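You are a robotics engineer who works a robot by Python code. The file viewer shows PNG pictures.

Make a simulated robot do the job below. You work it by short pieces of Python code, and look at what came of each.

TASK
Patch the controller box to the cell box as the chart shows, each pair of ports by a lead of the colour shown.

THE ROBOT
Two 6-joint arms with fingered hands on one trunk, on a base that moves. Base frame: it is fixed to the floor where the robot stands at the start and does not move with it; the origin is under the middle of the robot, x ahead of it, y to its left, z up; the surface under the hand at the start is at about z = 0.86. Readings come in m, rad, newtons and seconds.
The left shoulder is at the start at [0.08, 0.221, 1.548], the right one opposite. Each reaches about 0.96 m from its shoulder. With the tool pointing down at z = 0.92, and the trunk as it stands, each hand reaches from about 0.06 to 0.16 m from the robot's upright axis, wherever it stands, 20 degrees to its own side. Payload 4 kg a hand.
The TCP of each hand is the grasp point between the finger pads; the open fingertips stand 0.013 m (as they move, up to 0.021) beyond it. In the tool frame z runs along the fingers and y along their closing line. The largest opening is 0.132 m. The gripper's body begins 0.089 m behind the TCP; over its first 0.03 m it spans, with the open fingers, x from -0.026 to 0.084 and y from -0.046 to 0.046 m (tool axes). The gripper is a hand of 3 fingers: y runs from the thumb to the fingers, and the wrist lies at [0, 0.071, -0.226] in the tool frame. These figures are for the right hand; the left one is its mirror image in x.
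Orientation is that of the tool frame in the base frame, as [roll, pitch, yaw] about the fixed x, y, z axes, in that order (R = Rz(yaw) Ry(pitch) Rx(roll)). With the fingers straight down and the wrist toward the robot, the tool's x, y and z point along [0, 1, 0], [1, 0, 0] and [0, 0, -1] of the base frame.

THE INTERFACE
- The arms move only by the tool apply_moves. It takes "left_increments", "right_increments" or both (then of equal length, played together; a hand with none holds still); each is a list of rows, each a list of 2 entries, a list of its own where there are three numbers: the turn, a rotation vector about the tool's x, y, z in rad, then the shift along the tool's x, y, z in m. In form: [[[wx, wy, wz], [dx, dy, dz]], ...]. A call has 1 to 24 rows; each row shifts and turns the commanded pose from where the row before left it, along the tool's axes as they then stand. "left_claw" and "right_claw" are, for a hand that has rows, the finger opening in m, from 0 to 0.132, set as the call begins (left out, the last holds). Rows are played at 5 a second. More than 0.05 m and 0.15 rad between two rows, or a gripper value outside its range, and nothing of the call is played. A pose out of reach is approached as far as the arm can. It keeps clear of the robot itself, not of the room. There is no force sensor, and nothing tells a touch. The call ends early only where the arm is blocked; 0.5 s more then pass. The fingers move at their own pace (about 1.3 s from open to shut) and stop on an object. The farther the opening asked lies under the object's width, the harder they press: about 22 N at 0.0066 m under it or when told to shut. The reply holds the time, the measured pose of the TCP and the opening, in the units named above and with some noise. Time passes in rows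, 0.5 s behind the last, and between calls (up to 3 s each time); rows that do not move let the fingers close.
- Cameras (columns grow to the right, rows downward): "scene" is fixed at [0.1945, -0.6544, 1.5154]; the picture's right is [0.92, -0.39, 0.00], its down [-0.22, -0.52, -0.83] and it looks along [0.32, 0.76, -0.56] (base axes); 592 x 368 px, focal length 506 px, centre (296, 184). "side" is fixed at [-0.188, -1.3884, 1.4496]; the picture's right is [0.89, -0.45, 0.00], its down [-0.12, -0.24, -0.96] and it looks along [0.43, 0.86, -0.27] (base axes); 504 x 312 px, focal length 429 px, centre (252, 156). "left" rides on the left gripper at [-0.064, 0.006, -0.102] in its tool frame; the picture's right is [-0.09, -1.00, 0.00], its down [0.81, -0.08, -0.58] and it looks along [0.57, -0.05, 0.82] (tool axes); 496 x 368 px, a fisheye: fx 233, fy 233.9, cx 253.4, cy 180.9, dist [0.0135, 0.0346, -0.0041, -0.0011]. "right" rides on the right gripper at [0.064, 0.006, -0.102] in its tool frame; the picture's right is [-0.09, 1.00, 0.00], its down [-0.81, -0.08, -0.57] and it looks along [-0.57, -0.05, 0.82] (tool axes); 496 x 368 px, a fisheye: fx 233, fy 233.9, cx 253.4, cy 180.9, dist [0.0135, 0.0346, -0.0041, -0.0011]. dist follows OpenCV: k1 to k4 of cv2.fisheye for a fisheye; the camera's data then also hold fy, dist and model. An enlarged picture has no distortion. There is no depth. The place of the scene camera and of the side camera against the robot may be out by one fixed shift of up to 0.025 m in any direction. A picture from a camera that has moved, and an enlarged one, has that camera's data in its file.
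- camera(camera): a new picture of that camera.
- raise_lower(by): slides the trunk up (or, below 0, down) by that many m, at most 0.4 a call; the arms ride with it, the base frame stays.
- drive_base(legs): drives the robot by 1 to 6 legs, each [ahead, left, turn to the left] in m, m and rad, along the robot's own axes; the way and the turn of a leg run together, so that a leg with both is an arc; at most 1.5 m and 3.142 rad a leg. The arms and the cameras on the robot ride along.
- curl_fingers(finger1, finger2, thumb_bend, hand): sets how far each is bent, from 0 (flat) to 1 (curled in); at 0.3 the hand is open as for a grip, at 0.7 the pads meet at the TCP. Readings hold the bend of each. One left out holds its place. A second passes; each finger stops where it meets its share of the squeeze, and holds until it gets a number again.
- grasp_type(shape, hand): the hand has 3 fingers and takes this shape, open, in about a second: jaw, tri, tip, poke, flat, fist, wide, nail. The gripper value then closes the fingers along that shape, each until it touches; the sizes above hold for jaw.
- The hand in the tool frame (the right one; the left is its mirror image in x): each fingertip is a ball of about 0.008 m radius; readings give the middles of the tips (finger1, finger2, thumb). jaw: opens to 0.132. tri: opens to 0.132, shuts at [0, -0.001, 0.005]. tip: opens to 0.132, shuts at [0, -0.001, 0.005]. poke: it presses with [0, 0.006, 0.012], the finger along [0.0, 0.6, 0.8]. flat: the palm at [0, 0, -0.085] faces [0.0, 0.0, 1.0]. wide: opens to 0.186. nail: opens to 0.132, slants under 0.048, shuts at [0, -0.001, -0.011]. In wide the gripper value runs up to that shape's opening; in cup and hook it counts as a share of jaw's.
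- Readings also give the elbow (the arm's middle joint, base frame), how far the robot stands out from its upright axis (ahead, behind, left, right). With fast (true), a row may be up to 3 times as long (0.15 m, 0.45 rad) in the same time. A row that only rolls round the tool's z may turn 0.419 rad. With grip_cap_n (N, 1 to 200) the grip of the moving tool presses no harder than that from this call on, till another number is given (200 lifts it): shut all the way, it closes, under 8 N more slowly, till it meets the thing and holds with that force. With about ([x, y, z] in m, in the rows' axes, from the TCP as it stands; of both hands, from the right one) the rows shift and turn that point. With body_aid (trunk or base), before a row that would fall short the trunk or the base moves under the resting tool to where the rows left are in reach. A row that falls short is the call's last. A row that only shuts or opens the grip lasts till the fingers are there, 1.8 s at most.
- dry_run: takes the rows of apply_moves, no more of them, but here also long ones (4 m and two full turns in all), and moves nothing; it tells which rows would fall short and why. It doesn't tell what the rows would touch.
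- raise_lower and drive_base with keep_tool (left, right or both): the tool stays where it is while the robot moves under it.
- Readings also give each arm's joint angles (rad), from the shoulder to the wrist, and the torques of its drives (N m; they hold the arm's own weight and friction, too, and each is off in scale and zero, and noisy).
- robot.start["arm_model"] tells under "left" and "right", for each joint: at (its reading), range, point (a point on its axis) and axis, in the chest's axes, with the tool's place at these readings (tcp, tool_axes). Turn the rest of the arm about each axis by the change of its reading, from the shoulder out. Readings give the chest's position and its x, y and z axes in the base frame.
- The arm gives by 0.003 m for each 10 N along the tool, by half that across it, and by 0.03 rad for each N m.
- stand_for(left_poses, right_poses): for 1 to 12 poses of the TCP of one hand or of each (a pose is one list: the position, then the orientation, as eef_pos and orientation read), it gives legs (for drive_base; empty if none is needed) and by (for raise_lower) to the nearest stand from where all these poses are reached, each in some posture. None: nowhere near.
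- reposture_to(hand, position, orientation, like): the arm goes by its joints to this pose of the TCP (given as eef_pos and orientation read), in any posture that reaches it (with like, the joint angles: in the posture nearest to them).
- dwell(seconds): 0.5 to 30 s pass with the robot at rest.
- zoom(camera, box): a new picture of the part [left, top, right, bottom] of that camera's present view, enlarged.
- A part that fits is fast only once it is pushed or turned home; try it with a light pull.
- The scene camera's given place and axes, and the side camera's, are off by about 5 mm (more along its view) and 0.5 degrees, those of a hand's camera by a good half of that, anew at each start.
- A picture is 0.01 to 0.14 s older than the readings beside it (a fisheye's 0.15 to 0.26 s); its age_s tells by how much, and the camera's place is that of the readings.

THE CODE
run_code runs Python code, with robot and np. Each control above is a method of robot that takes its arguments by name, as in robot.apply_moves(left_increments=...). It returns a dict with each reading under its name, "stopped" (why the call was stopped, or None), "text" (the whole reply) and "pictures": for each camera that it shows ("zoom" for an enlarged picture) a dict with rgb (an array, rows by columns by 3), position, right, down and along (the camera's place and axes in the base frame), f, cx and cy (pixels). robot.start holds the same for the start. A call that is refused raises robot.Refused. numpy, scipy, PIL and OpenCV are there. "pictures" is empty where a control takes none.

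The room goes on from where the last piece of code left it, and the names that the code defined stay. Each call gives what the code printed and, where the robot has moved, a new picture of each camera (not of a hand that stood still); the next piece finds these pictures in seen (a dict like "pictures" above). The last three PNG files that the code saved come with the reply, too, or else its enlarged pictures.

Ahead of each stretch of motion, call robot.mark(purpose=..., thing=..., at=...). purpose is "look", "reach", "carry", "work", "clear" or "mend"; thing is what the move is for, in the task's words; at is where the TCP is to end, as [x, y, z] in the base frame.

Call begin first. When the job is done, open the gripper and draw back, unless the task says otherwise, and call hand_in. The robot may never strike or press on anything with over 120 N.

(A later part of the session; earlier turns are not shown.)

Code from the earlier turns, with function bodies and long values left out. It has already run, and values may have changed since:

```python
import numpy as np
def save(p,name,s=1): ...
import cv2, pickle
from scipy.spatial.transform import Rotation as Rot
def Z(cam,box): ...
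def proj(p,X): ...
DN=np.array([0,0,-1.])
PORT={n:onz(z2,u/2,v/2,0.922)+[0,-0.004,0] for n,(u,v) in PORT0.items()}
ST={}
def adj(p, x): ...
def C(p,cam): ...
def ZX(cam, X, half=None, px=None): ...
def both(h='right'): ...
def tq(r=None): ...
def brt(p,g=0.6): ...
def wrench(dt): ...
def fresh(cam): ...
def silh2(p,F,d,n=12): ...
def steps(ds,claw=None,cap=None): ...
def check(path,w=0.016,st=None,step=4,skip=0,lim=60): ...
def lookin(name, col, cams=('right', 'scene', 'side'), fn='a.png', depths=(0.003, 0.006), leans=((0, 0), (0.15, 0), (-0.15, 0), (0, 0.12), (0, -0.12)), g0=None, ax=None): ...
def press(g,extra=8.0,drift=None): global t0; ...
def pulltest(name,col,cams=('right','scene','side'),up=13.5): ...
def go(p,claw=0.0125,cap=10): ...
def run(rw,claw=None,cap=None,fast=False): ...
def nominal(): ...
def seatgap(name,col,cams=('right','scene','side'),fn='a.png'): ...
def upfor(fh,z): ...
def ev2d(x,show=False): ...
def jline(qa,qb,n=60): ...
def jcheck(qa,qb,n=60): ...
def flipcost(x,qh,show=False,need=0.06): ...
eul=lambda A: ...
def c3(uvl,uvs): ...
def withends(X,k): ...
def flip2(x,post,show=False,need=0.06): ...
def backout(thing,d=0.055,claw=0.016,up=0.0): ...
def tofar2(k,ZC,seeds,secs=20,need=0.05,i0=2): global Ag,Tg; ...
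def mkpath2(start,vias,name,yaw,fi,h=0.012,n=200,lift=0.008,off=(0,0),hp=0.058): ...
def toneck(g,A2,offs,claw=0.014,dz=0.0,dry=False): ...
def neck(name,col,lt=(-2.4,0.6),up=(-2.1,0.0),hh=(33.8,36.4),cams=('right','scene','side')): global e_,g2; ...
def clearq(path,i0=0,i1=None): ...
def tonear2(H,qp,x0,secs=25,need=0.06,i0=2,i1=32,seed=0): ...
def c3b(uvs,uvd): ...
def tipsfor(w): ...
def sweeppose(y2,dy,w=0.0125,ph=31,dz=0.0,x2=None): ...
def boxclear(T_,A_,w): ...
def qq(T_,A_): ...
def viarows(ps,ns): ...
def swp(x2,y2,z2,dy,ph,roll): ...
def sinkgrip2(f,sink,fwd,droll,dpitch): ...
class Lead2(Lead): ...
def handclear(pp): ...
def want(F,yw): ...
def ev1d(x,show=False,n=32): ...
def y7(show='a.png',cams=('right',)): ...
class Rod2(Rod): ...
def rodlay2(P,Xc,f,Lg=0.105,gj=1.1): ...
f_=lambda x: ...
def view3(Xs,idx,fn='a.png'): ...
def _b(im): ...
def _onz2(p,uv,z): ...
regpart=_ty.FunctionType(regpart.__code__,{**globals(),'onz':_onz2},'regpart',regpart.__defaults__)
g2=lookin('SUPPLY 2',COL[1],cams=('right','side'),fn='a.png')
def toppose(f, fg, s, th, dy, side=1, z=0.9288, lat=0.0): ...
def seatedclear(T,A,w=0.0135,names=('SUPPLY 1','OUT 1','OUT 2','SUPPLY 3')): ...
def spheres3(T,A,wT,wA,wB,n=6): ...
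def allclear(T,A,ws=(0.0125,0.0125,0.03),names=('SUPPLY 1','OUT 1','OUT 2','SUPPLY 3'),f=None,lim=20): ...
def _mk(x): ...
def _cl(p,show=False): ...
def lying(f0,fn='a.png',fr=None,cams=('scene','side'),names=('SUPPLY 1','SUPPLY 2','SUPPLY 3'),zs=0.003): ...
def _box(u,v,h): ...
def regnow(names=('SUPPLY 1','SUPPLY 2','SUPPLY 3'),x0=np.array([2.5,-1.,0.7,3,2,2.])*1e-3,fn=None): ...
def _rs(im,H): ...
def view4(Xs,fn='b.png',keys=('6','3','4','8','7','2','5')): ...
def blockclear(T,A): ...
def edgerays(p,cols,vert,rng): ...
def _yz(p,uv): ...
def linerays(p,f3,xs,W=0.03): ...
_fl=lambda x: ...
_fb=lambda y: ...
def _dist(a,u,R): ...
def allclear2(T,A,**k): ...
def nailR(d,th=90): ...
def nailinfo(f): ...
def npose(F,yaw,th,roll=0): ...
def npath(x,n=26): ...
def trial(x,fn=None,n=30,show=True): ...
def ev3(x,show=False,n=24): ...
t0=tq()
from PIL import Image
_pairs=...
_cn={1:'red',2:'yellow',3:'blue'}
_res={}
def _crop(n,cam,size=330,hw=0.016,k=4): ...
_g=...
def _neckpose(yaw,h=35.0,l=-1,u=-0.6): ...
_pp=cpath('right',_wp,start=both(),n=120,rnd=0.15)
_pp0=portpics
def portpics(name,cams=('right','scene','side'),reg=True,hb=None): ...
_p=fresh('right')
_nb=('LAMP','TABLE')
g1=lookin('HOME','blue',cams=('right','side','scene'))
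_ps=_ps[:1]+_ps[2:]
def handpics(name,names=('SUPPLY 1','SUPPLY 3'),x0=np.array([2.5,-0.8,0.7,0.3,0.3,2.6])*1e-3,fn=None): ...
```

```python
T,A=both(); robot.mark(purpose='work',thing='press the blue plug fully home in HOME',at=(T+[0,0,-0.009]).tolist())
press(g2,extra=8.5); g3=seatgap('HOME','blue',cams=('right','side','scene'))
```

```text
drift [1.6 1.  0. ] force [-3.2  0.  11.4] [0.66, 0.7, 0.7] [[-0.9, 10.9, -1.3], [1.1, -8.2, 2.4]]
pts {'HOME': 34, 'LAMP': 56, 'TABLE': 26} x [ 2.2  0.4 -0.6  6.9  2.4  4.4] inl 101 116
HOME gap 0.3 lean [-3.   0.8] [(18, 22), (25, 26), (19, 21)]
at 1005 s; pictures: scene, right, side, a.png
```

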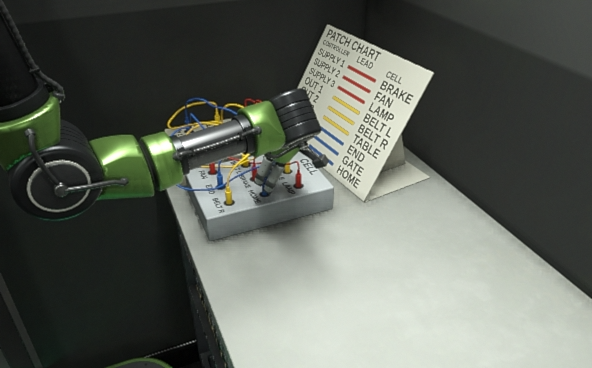

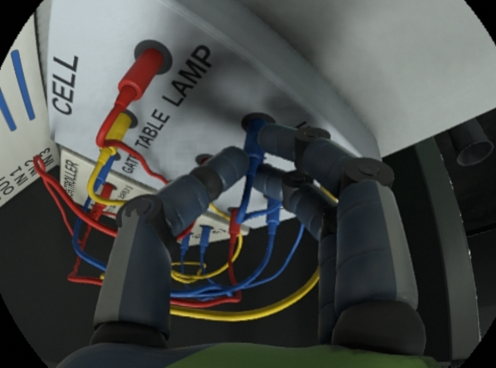

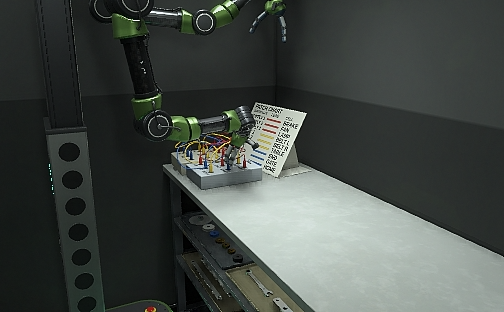

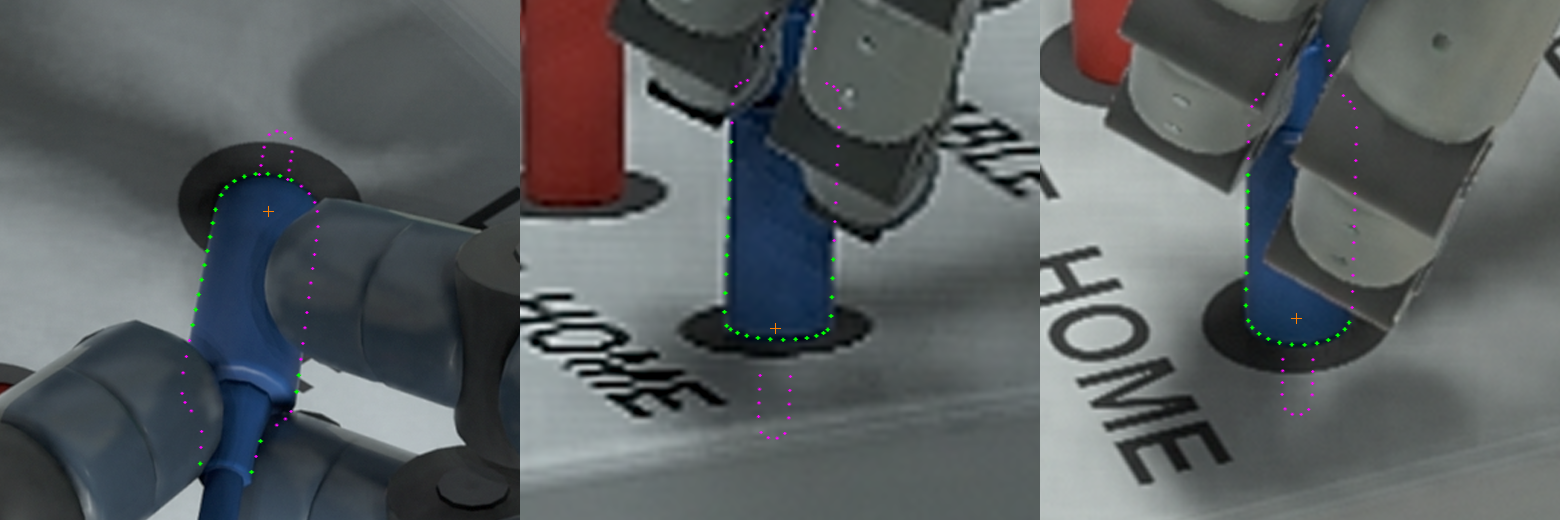

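```python
steps([(-1.3,0.3,-0.2),(-1.2,0.2,-0.2)]); print(wrench(tq()-t0).round(1)); g3=seatgap('HOME','blue',cams=('right','side','scene'))
```

```text
[-2.4 -0.7 12.2]
pts {'HOME': 34, 'LAMP': 57, 'TABLE': 26} x [ 2.1 -1.2 -0.6  5.9  2.8  6.4] inl 101 117
HOME gap 0.0 lean [-2.  -0.5] [(18, 20), (27, 28), (20, 21)]
at 1005 s; pictures: scene, side, a.png
```

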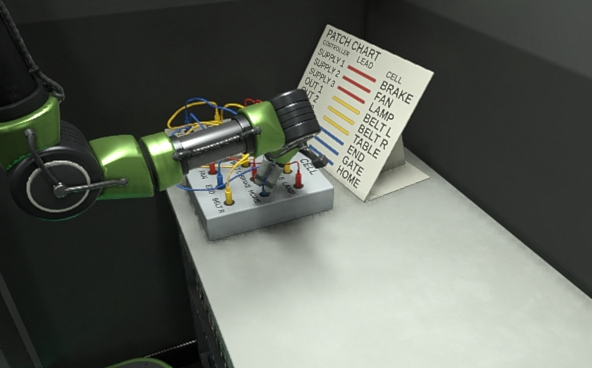

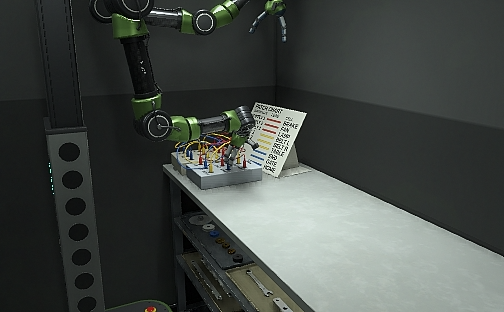

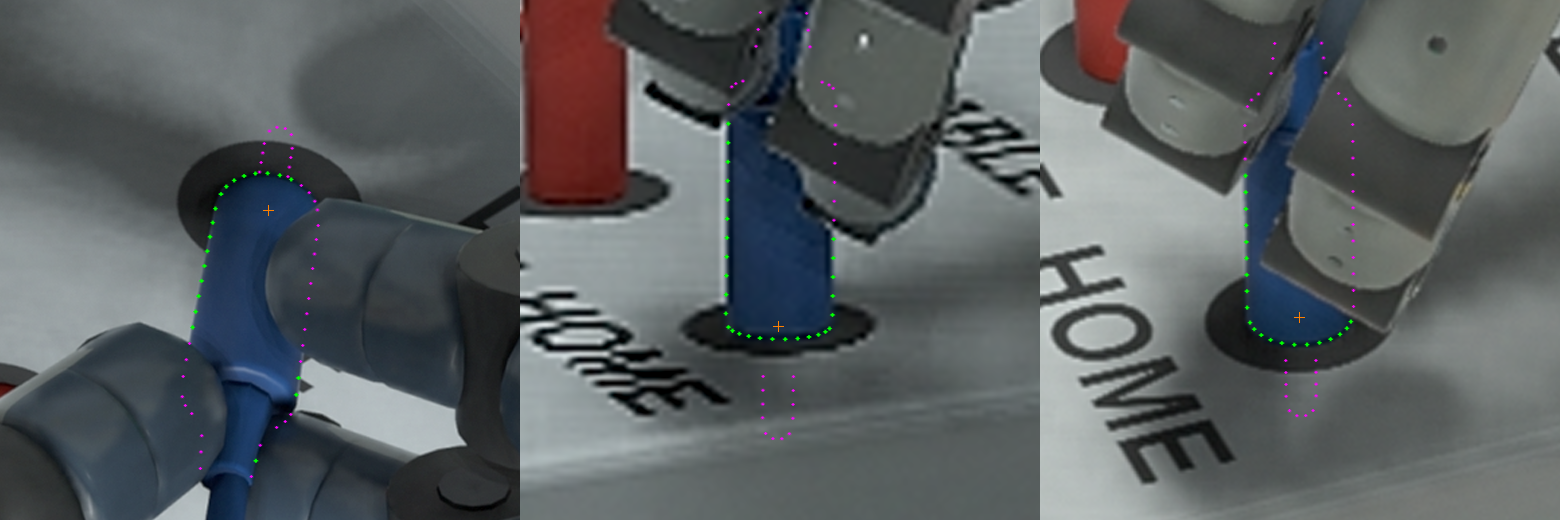

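```python
T,A=both(); robot.mark(purpose='work',thing='light pull on the blue plug in HOME',at=(T+[0,0,0.0135]).tolist())
g3=pulltest('HOME','blue',cams=('right','side','scene'))
```

```text
pull [ 0.   0.4 -2.9] [0.66, 0.7, 0.74] [[0.1, 10.5, -2.6], [-1.6, -7.6, 4.8]]
pts {'HOME': 41, 'LAMP': 56, 'TABLE': 29} x [ 3.1  0.4 -1.3  5.   1.3  4.4] inl 106 126
HOME gap -0.1 lean [0.2 1. ] [(25, 34), (33, 35), (23, 32)]
at 1006 s; pictures: scene, right, side, a.png
```

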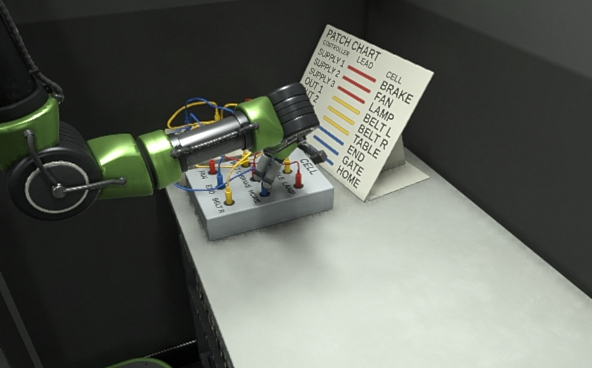

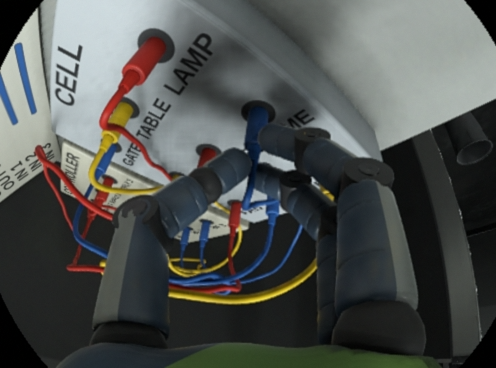

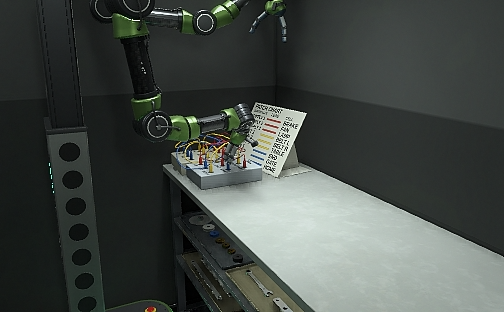

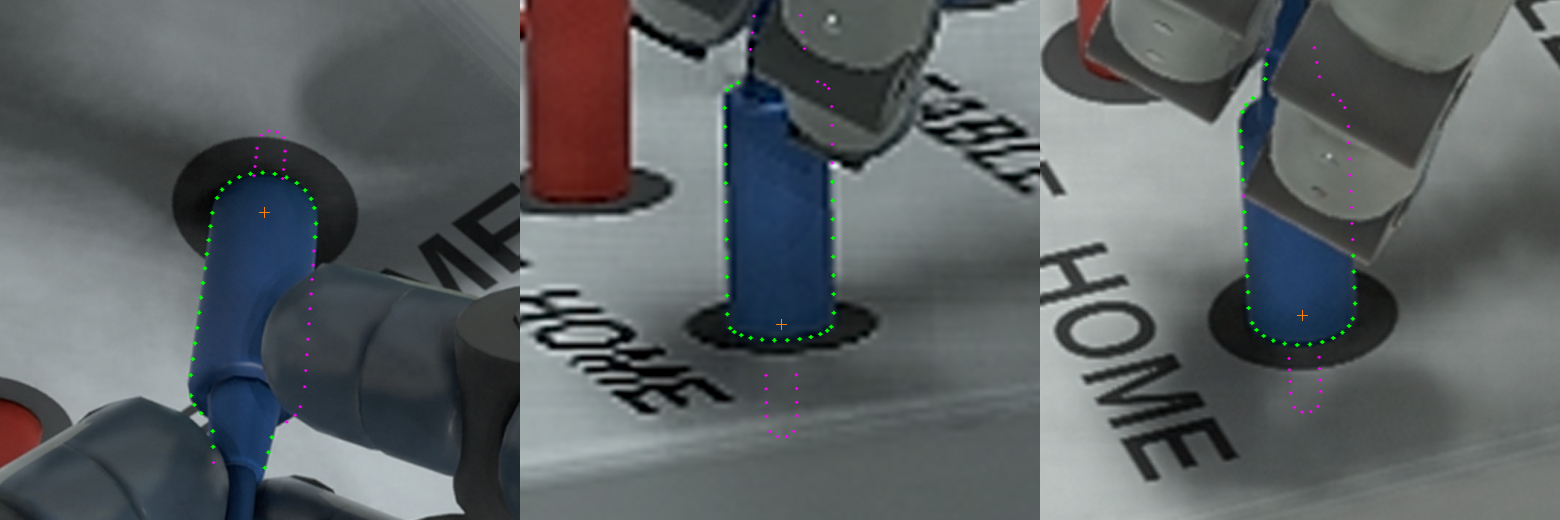

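```python
T,A=both(); _t1=T-A[:,2]*0.1; _t2=_t1+np.array([0.0,-0.12,0.08])
print(check([(T-A[:,2]*d,A) for d in np.linspace(0,0.1,6)],w=0.014,step=1,lim=30))
_pb=[(_t1+(_t2-_t1)*s,A) for s in np.linspace(0,1,12)]; _c=check(_pb,w=0.06,step=1,lim=60); print(_c)
_r1=[[[0,0,0],[0,0,-d]] for d in (0,0.005,0.012,0.02,0.03,0.033)]
_r2=[[[0,0,0],(A.T@((_t2-_t1)*s)).tolist()] for s in (0.2,0.25,0.25,0.18,0.09,0.03)]
_d=robot.dry_run(right_increments=_r1+_r2); print(_d['text'][:200])
```

```text
margin (0.4, 5, 6) body 0.15 dq 0.05 rows 4 qend [-0.04  0.1   1.79  0.83 -1.46  2.61] {'cell': (23, 'B0', 0), 'cab8': (8, 'A0', 1), 'cab2': (14, 'T2', 0)}
margin (0.21, 11, 5) body 0.17 dq 0.03 rows 5 qend [ 0.25  0.2   1.91  0.95 -1.79  2.61] {'cab2': (33, 'T0', 0)}
every row is in reach
right fingertips at the last pose, as now bent (base frame): [[0.491, -0.043, 1.123], [0.479, -0.024, 1.133], [0.498, -0.022, 1.133]]
at 1006 s; pictures: scene, side
```

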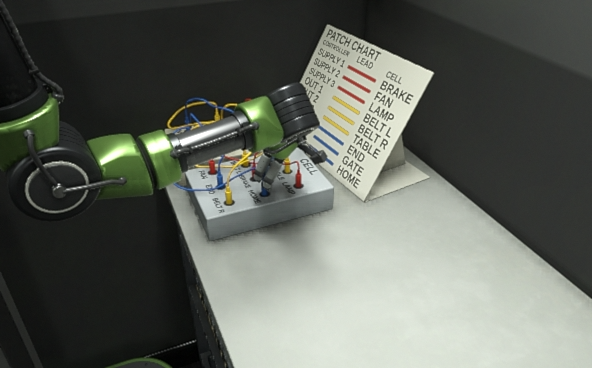

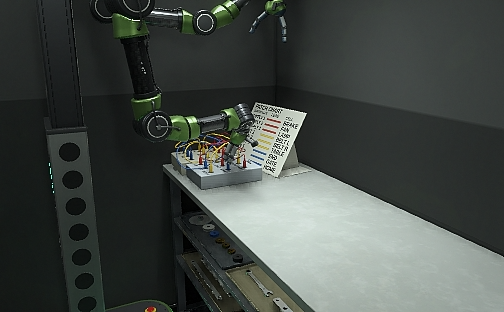

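```python
robot.mark(purpose='clear',thing='patched leads',at=_t2.tolist())
run(_r1,claw=0.014,cap=9); run(_r2,claw=0.11)
print(ST['right_eef_pos'],ST['right_gripper_width'],ST['left_gripper_width'])
for _a1,_b2,_c1 in _pairs:
    for _n in (_a1,_b2): _res[_n]=seatgap(_n,_cn[_c1],cams=('scene','side'),fn=None)
_z2=robot.zoom(camera='scene',box=[155,85,335,225])['pictures']['zoom']['rgb']
_z3=robot.zoom(camera='scene',box=[275,20,440,205])['pictures']['zoom']['rgb']
for _n,_z in zip('bc',(_z2,_z3)):
    _im=Image.fromarray(np.clip((_z/255.)**0.8*255,0,255).astype(np.uint8)); _im.resize((int(_im.width*2),int(_im.height*2)),Image.LANCZOS).save(_n+'.png')
save(np.vstack([np.hstack([_crop(n,c,k=1) for n in _g[2]]) for c in ('scene','side')]),'a.png')
```

```text
[0.4955, -0.0267, 1.1349] 0.1099 0.1318
SUPPLY 1 gap 2.7 lean [-0.2 -0.3] [(0, 0), (20, 30)]
BRAKE gap 0.0 lean [0.4 2.1] [(31, 41), (42, 45)]
SUPPLY 2 gap 0.2 lean [-0.5  1.1] [(19, 25), (38, 42)]
FAN gap 0.1 lean [0.6 1. ] [(27, 27), (41, 47)]
SUPPLY 3 gap 0.1 lean [1.1 3.1] [(28, 40), (31, 40)]
LAMP gap 0.2 lean [1.3 2.8] [(39, 48), (47, 48)]
OUT 1 gap -0.1 lean [ 0.3 -0.5] [(0, 0), (32, 42)]
BELT L gap 0.1 lean [1.1 2.2] [(34, 39), (42, 45)]
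OUT 2 gap -0.2 lean [-0.6  0.6] [(0, 0), (38, 41)]
BELT R gap 0.3 lean [0.2 1.1] [(45, 48), (44, 48)]
OUT 3 gap 0.1 lean [0.2 0.2] [(0, 1), (39, 46)]
TABLE gap 0.2 lean [1.1 2.2] [(30, 38), (42, 42)]
IN 1 gap 0.3 lean [-0.2  0.3] [(0, 0), (24, 37)]
END gap 0.3 lean [0.7 2.6] [(31, 44), (42, 45)]
IN 2 gap -0.0 lean [-0.7  0.5] [(0, 0), (42, 48)]
GATE gap -0.6 lean [0.  0.6] [(31, 40), (38, 38)]
IN 3 gap 0.0 lean [0.7 1.2] [(0, 0), (45, 48)]
HOME gap 0.4 lean [1.3 3.2] [(36, 48), (42, 48)]
at 1010 s; pictures: scene, right, side, b.png, c.png, a.png
```

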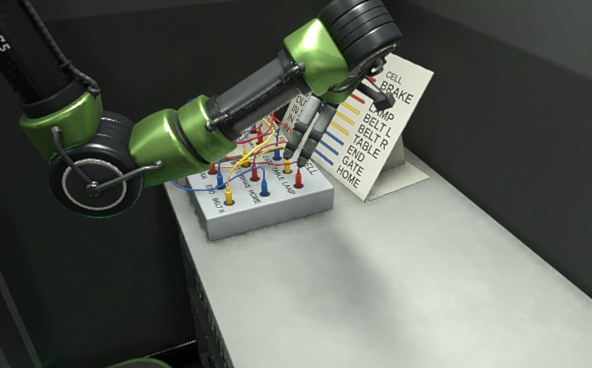

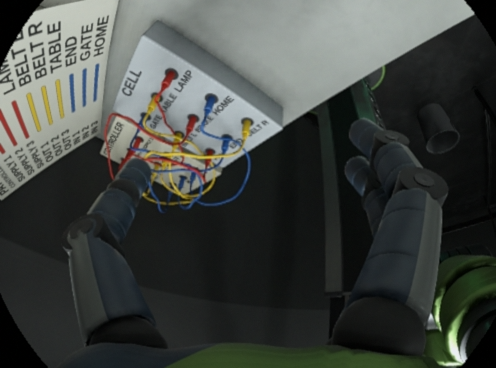

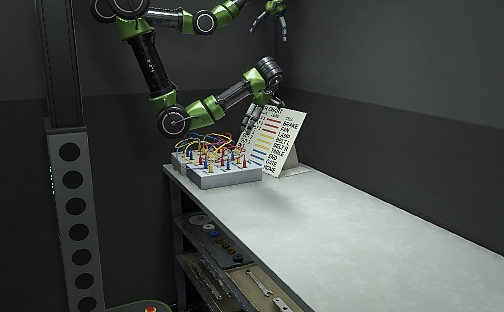

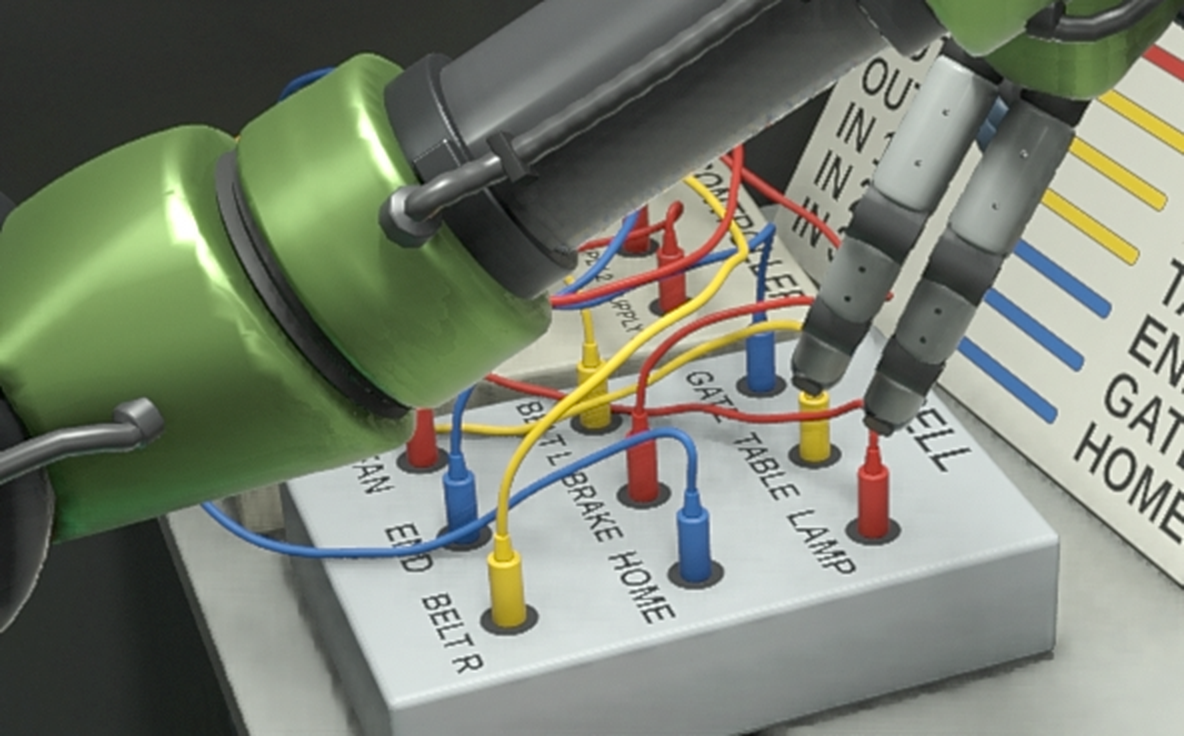

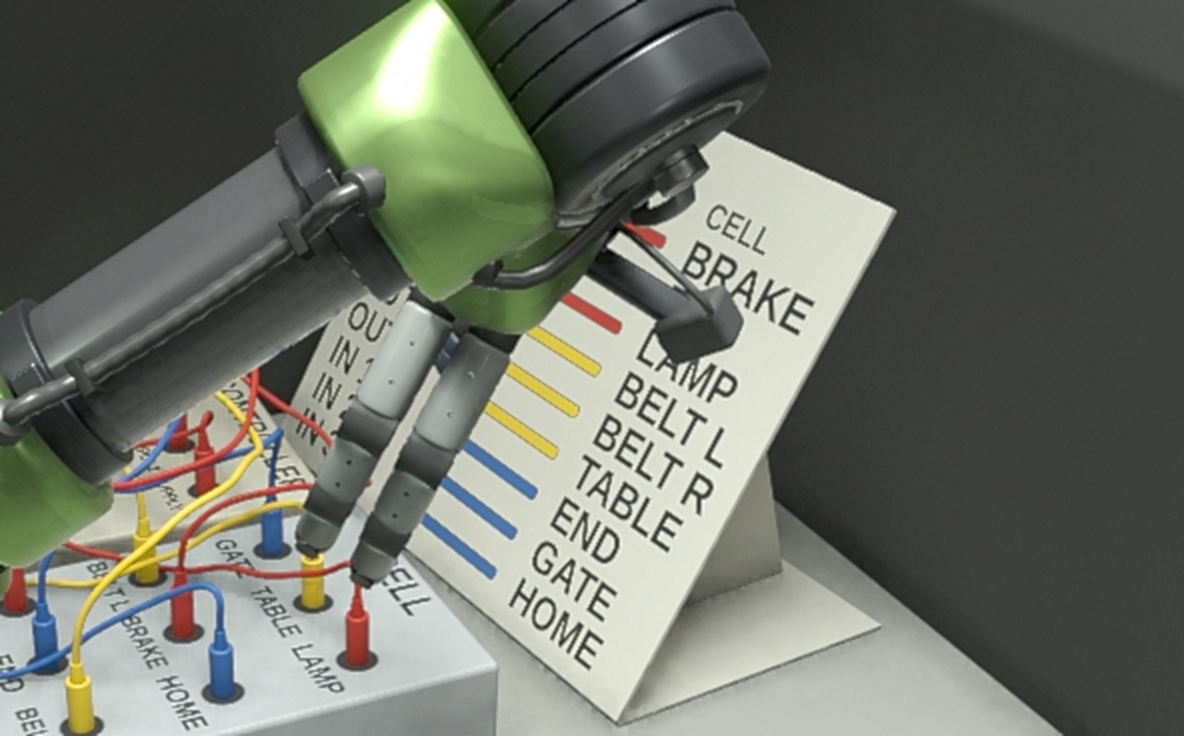

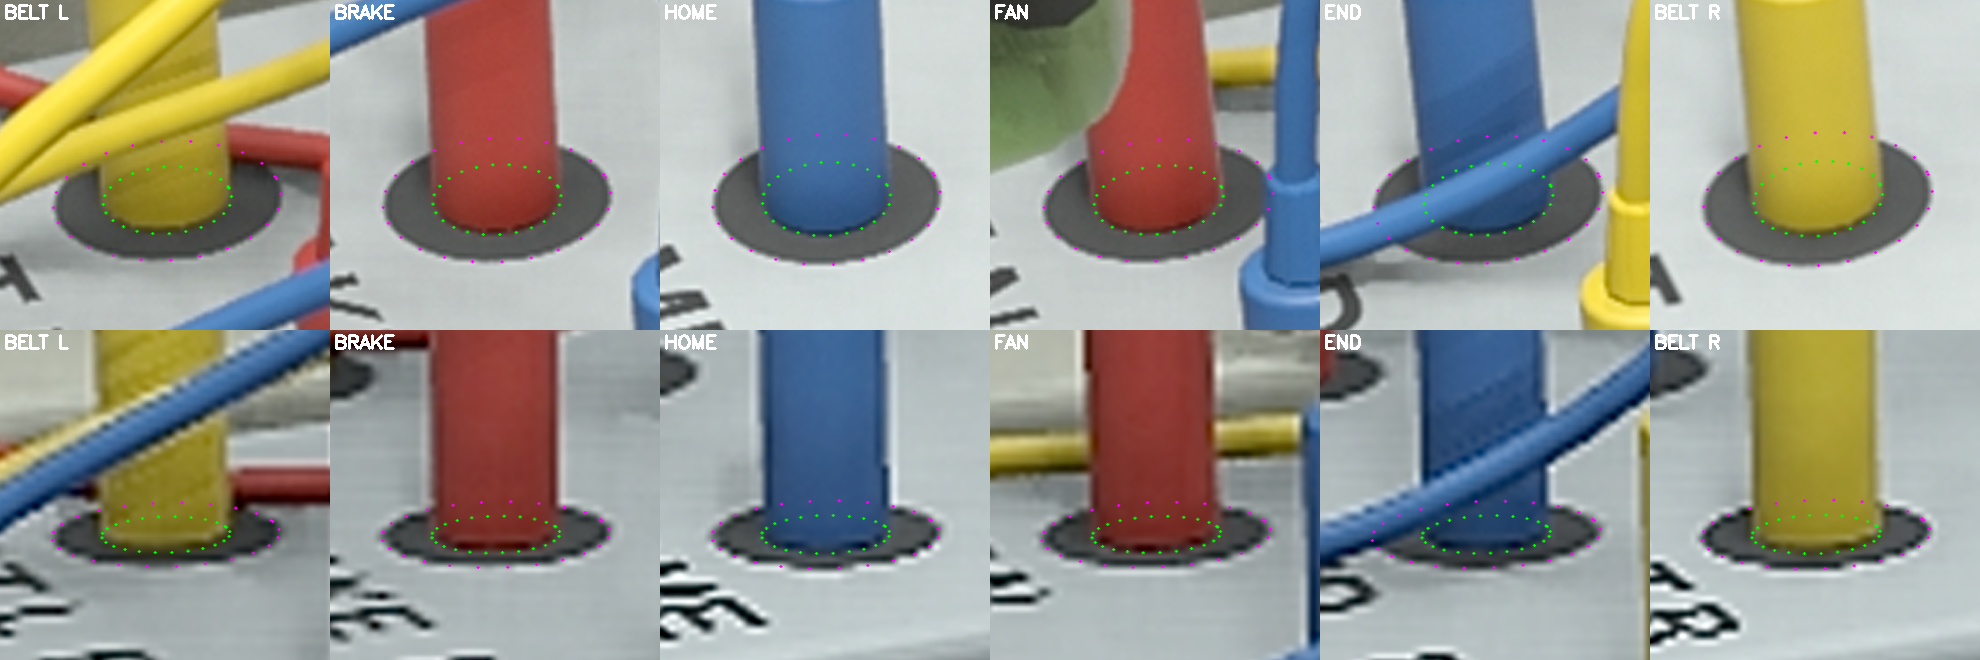

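```python
_ims=[]
for _n in ('SUPPLY 1','SUPPLY 2','IN 3'):
    _P=PORT[_n]; _p=C(ZX('side',_P+[0,0,0.012]),'side'); _u,_v=proj(_p,_P+[0,0,0.018])[0]; _s=np.linalg.norm(proj(_p,_P+_p['right']*0.03)-proj(_p,_P)); _k=600/(2*_s)
    _im=cv2.warpAffine(brt(_p,0.7)['rgb'],np.array([[_k,0,300-_k*(_u-0.5)-0.5],[0,_k,300-_k*(_v-0.5)-0.5]]),(600,600),flags=cv2.INTER_CUBIC)
    for _x,_y in (silh2(_p,_P,DN*1.0)[1]-[_u,_v])*_k+300: cv2.circle(_im,(int(_x*16-8),int(_y*16-8)),20,(0,255,0),-1,cv2.LINE_AA,4)
    _ims.append(_im)
save(np.hstack(_ims),'a.png')
_p=fresh('left'); _u,_v=proj(_p,PORT['SUPPLY 2'])[0]; _z=Z('left',[_u-45,max(0,_v-45),_u+45,_v+45]); save(cv2.resize(brt(_z,0.8)['rgb'],None,fx=2,fy=2,interpolation=cv2.INTER_CUBIC),'b.png')
```

```text
at 1010 s; pictures: a.png, b.png
```

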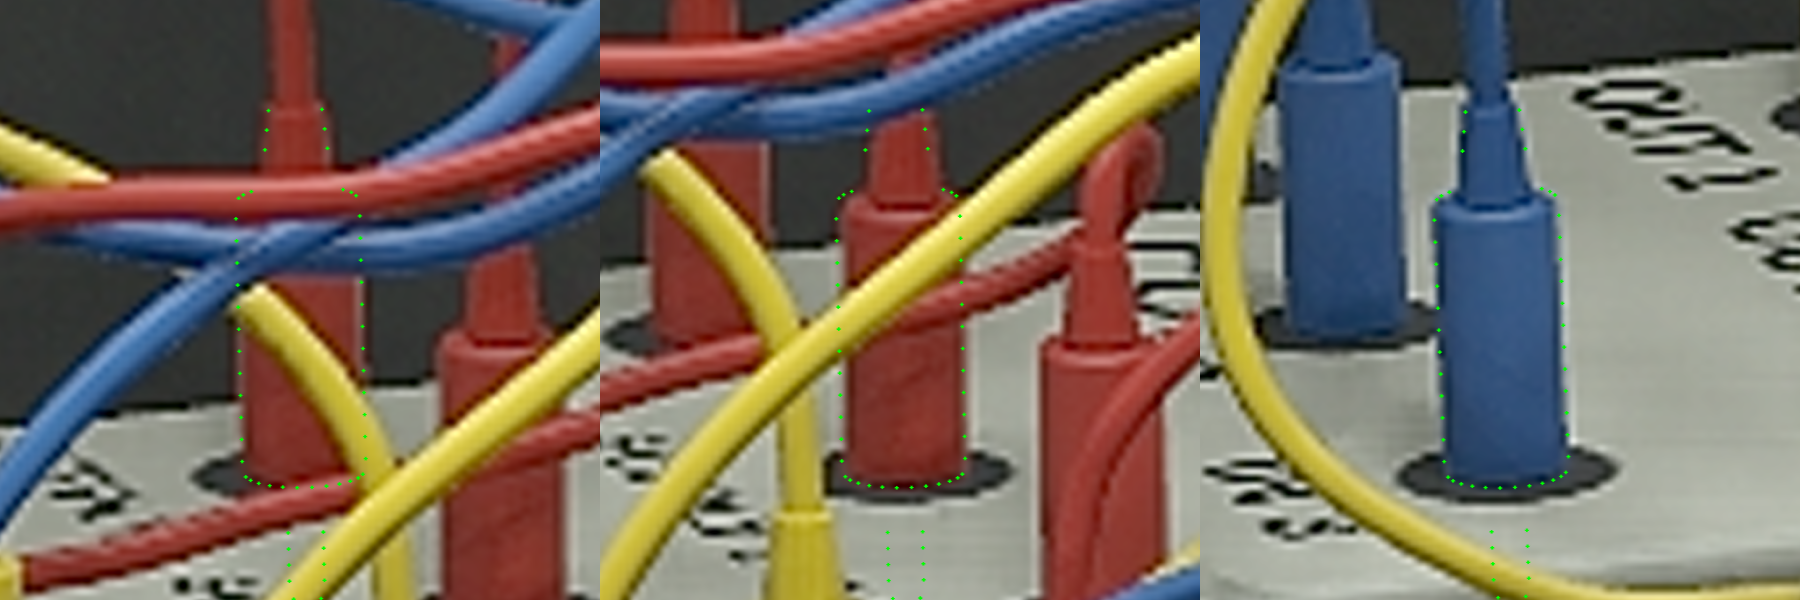

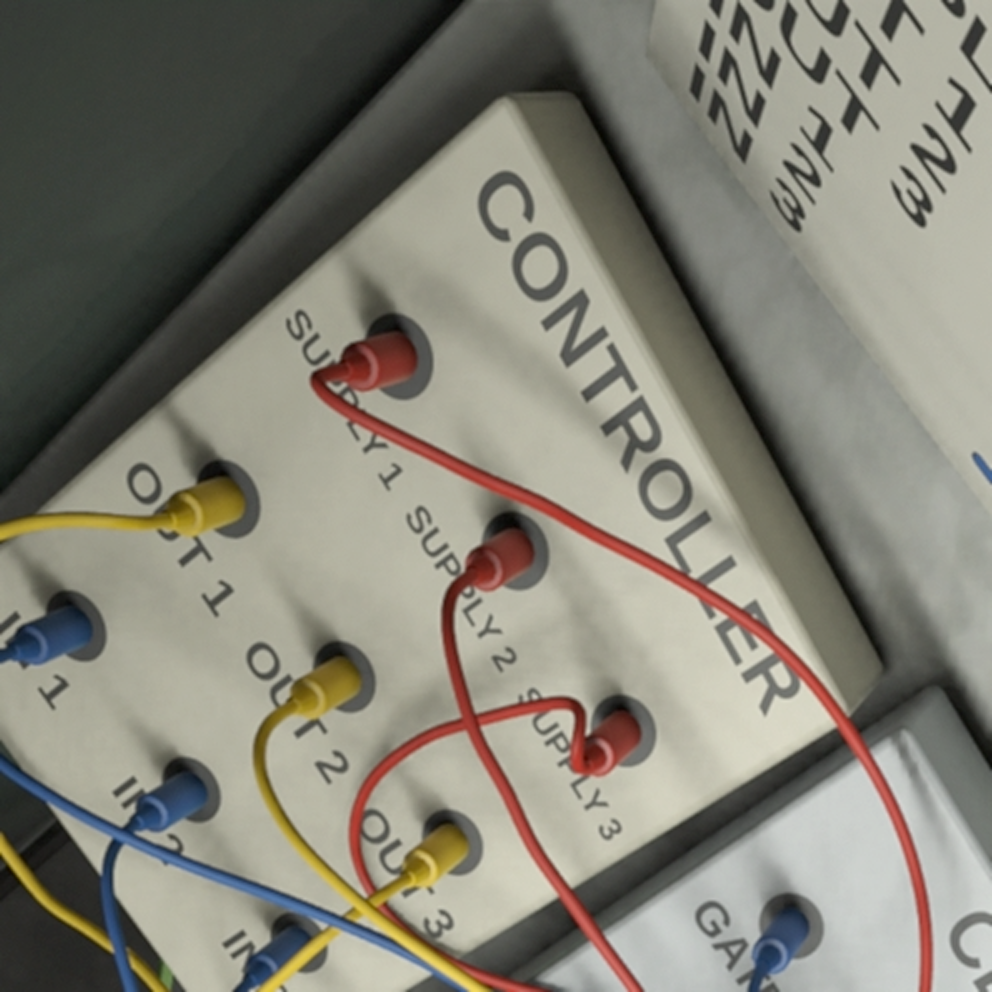

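Request:
hand_in()

```text
Handed in.
```

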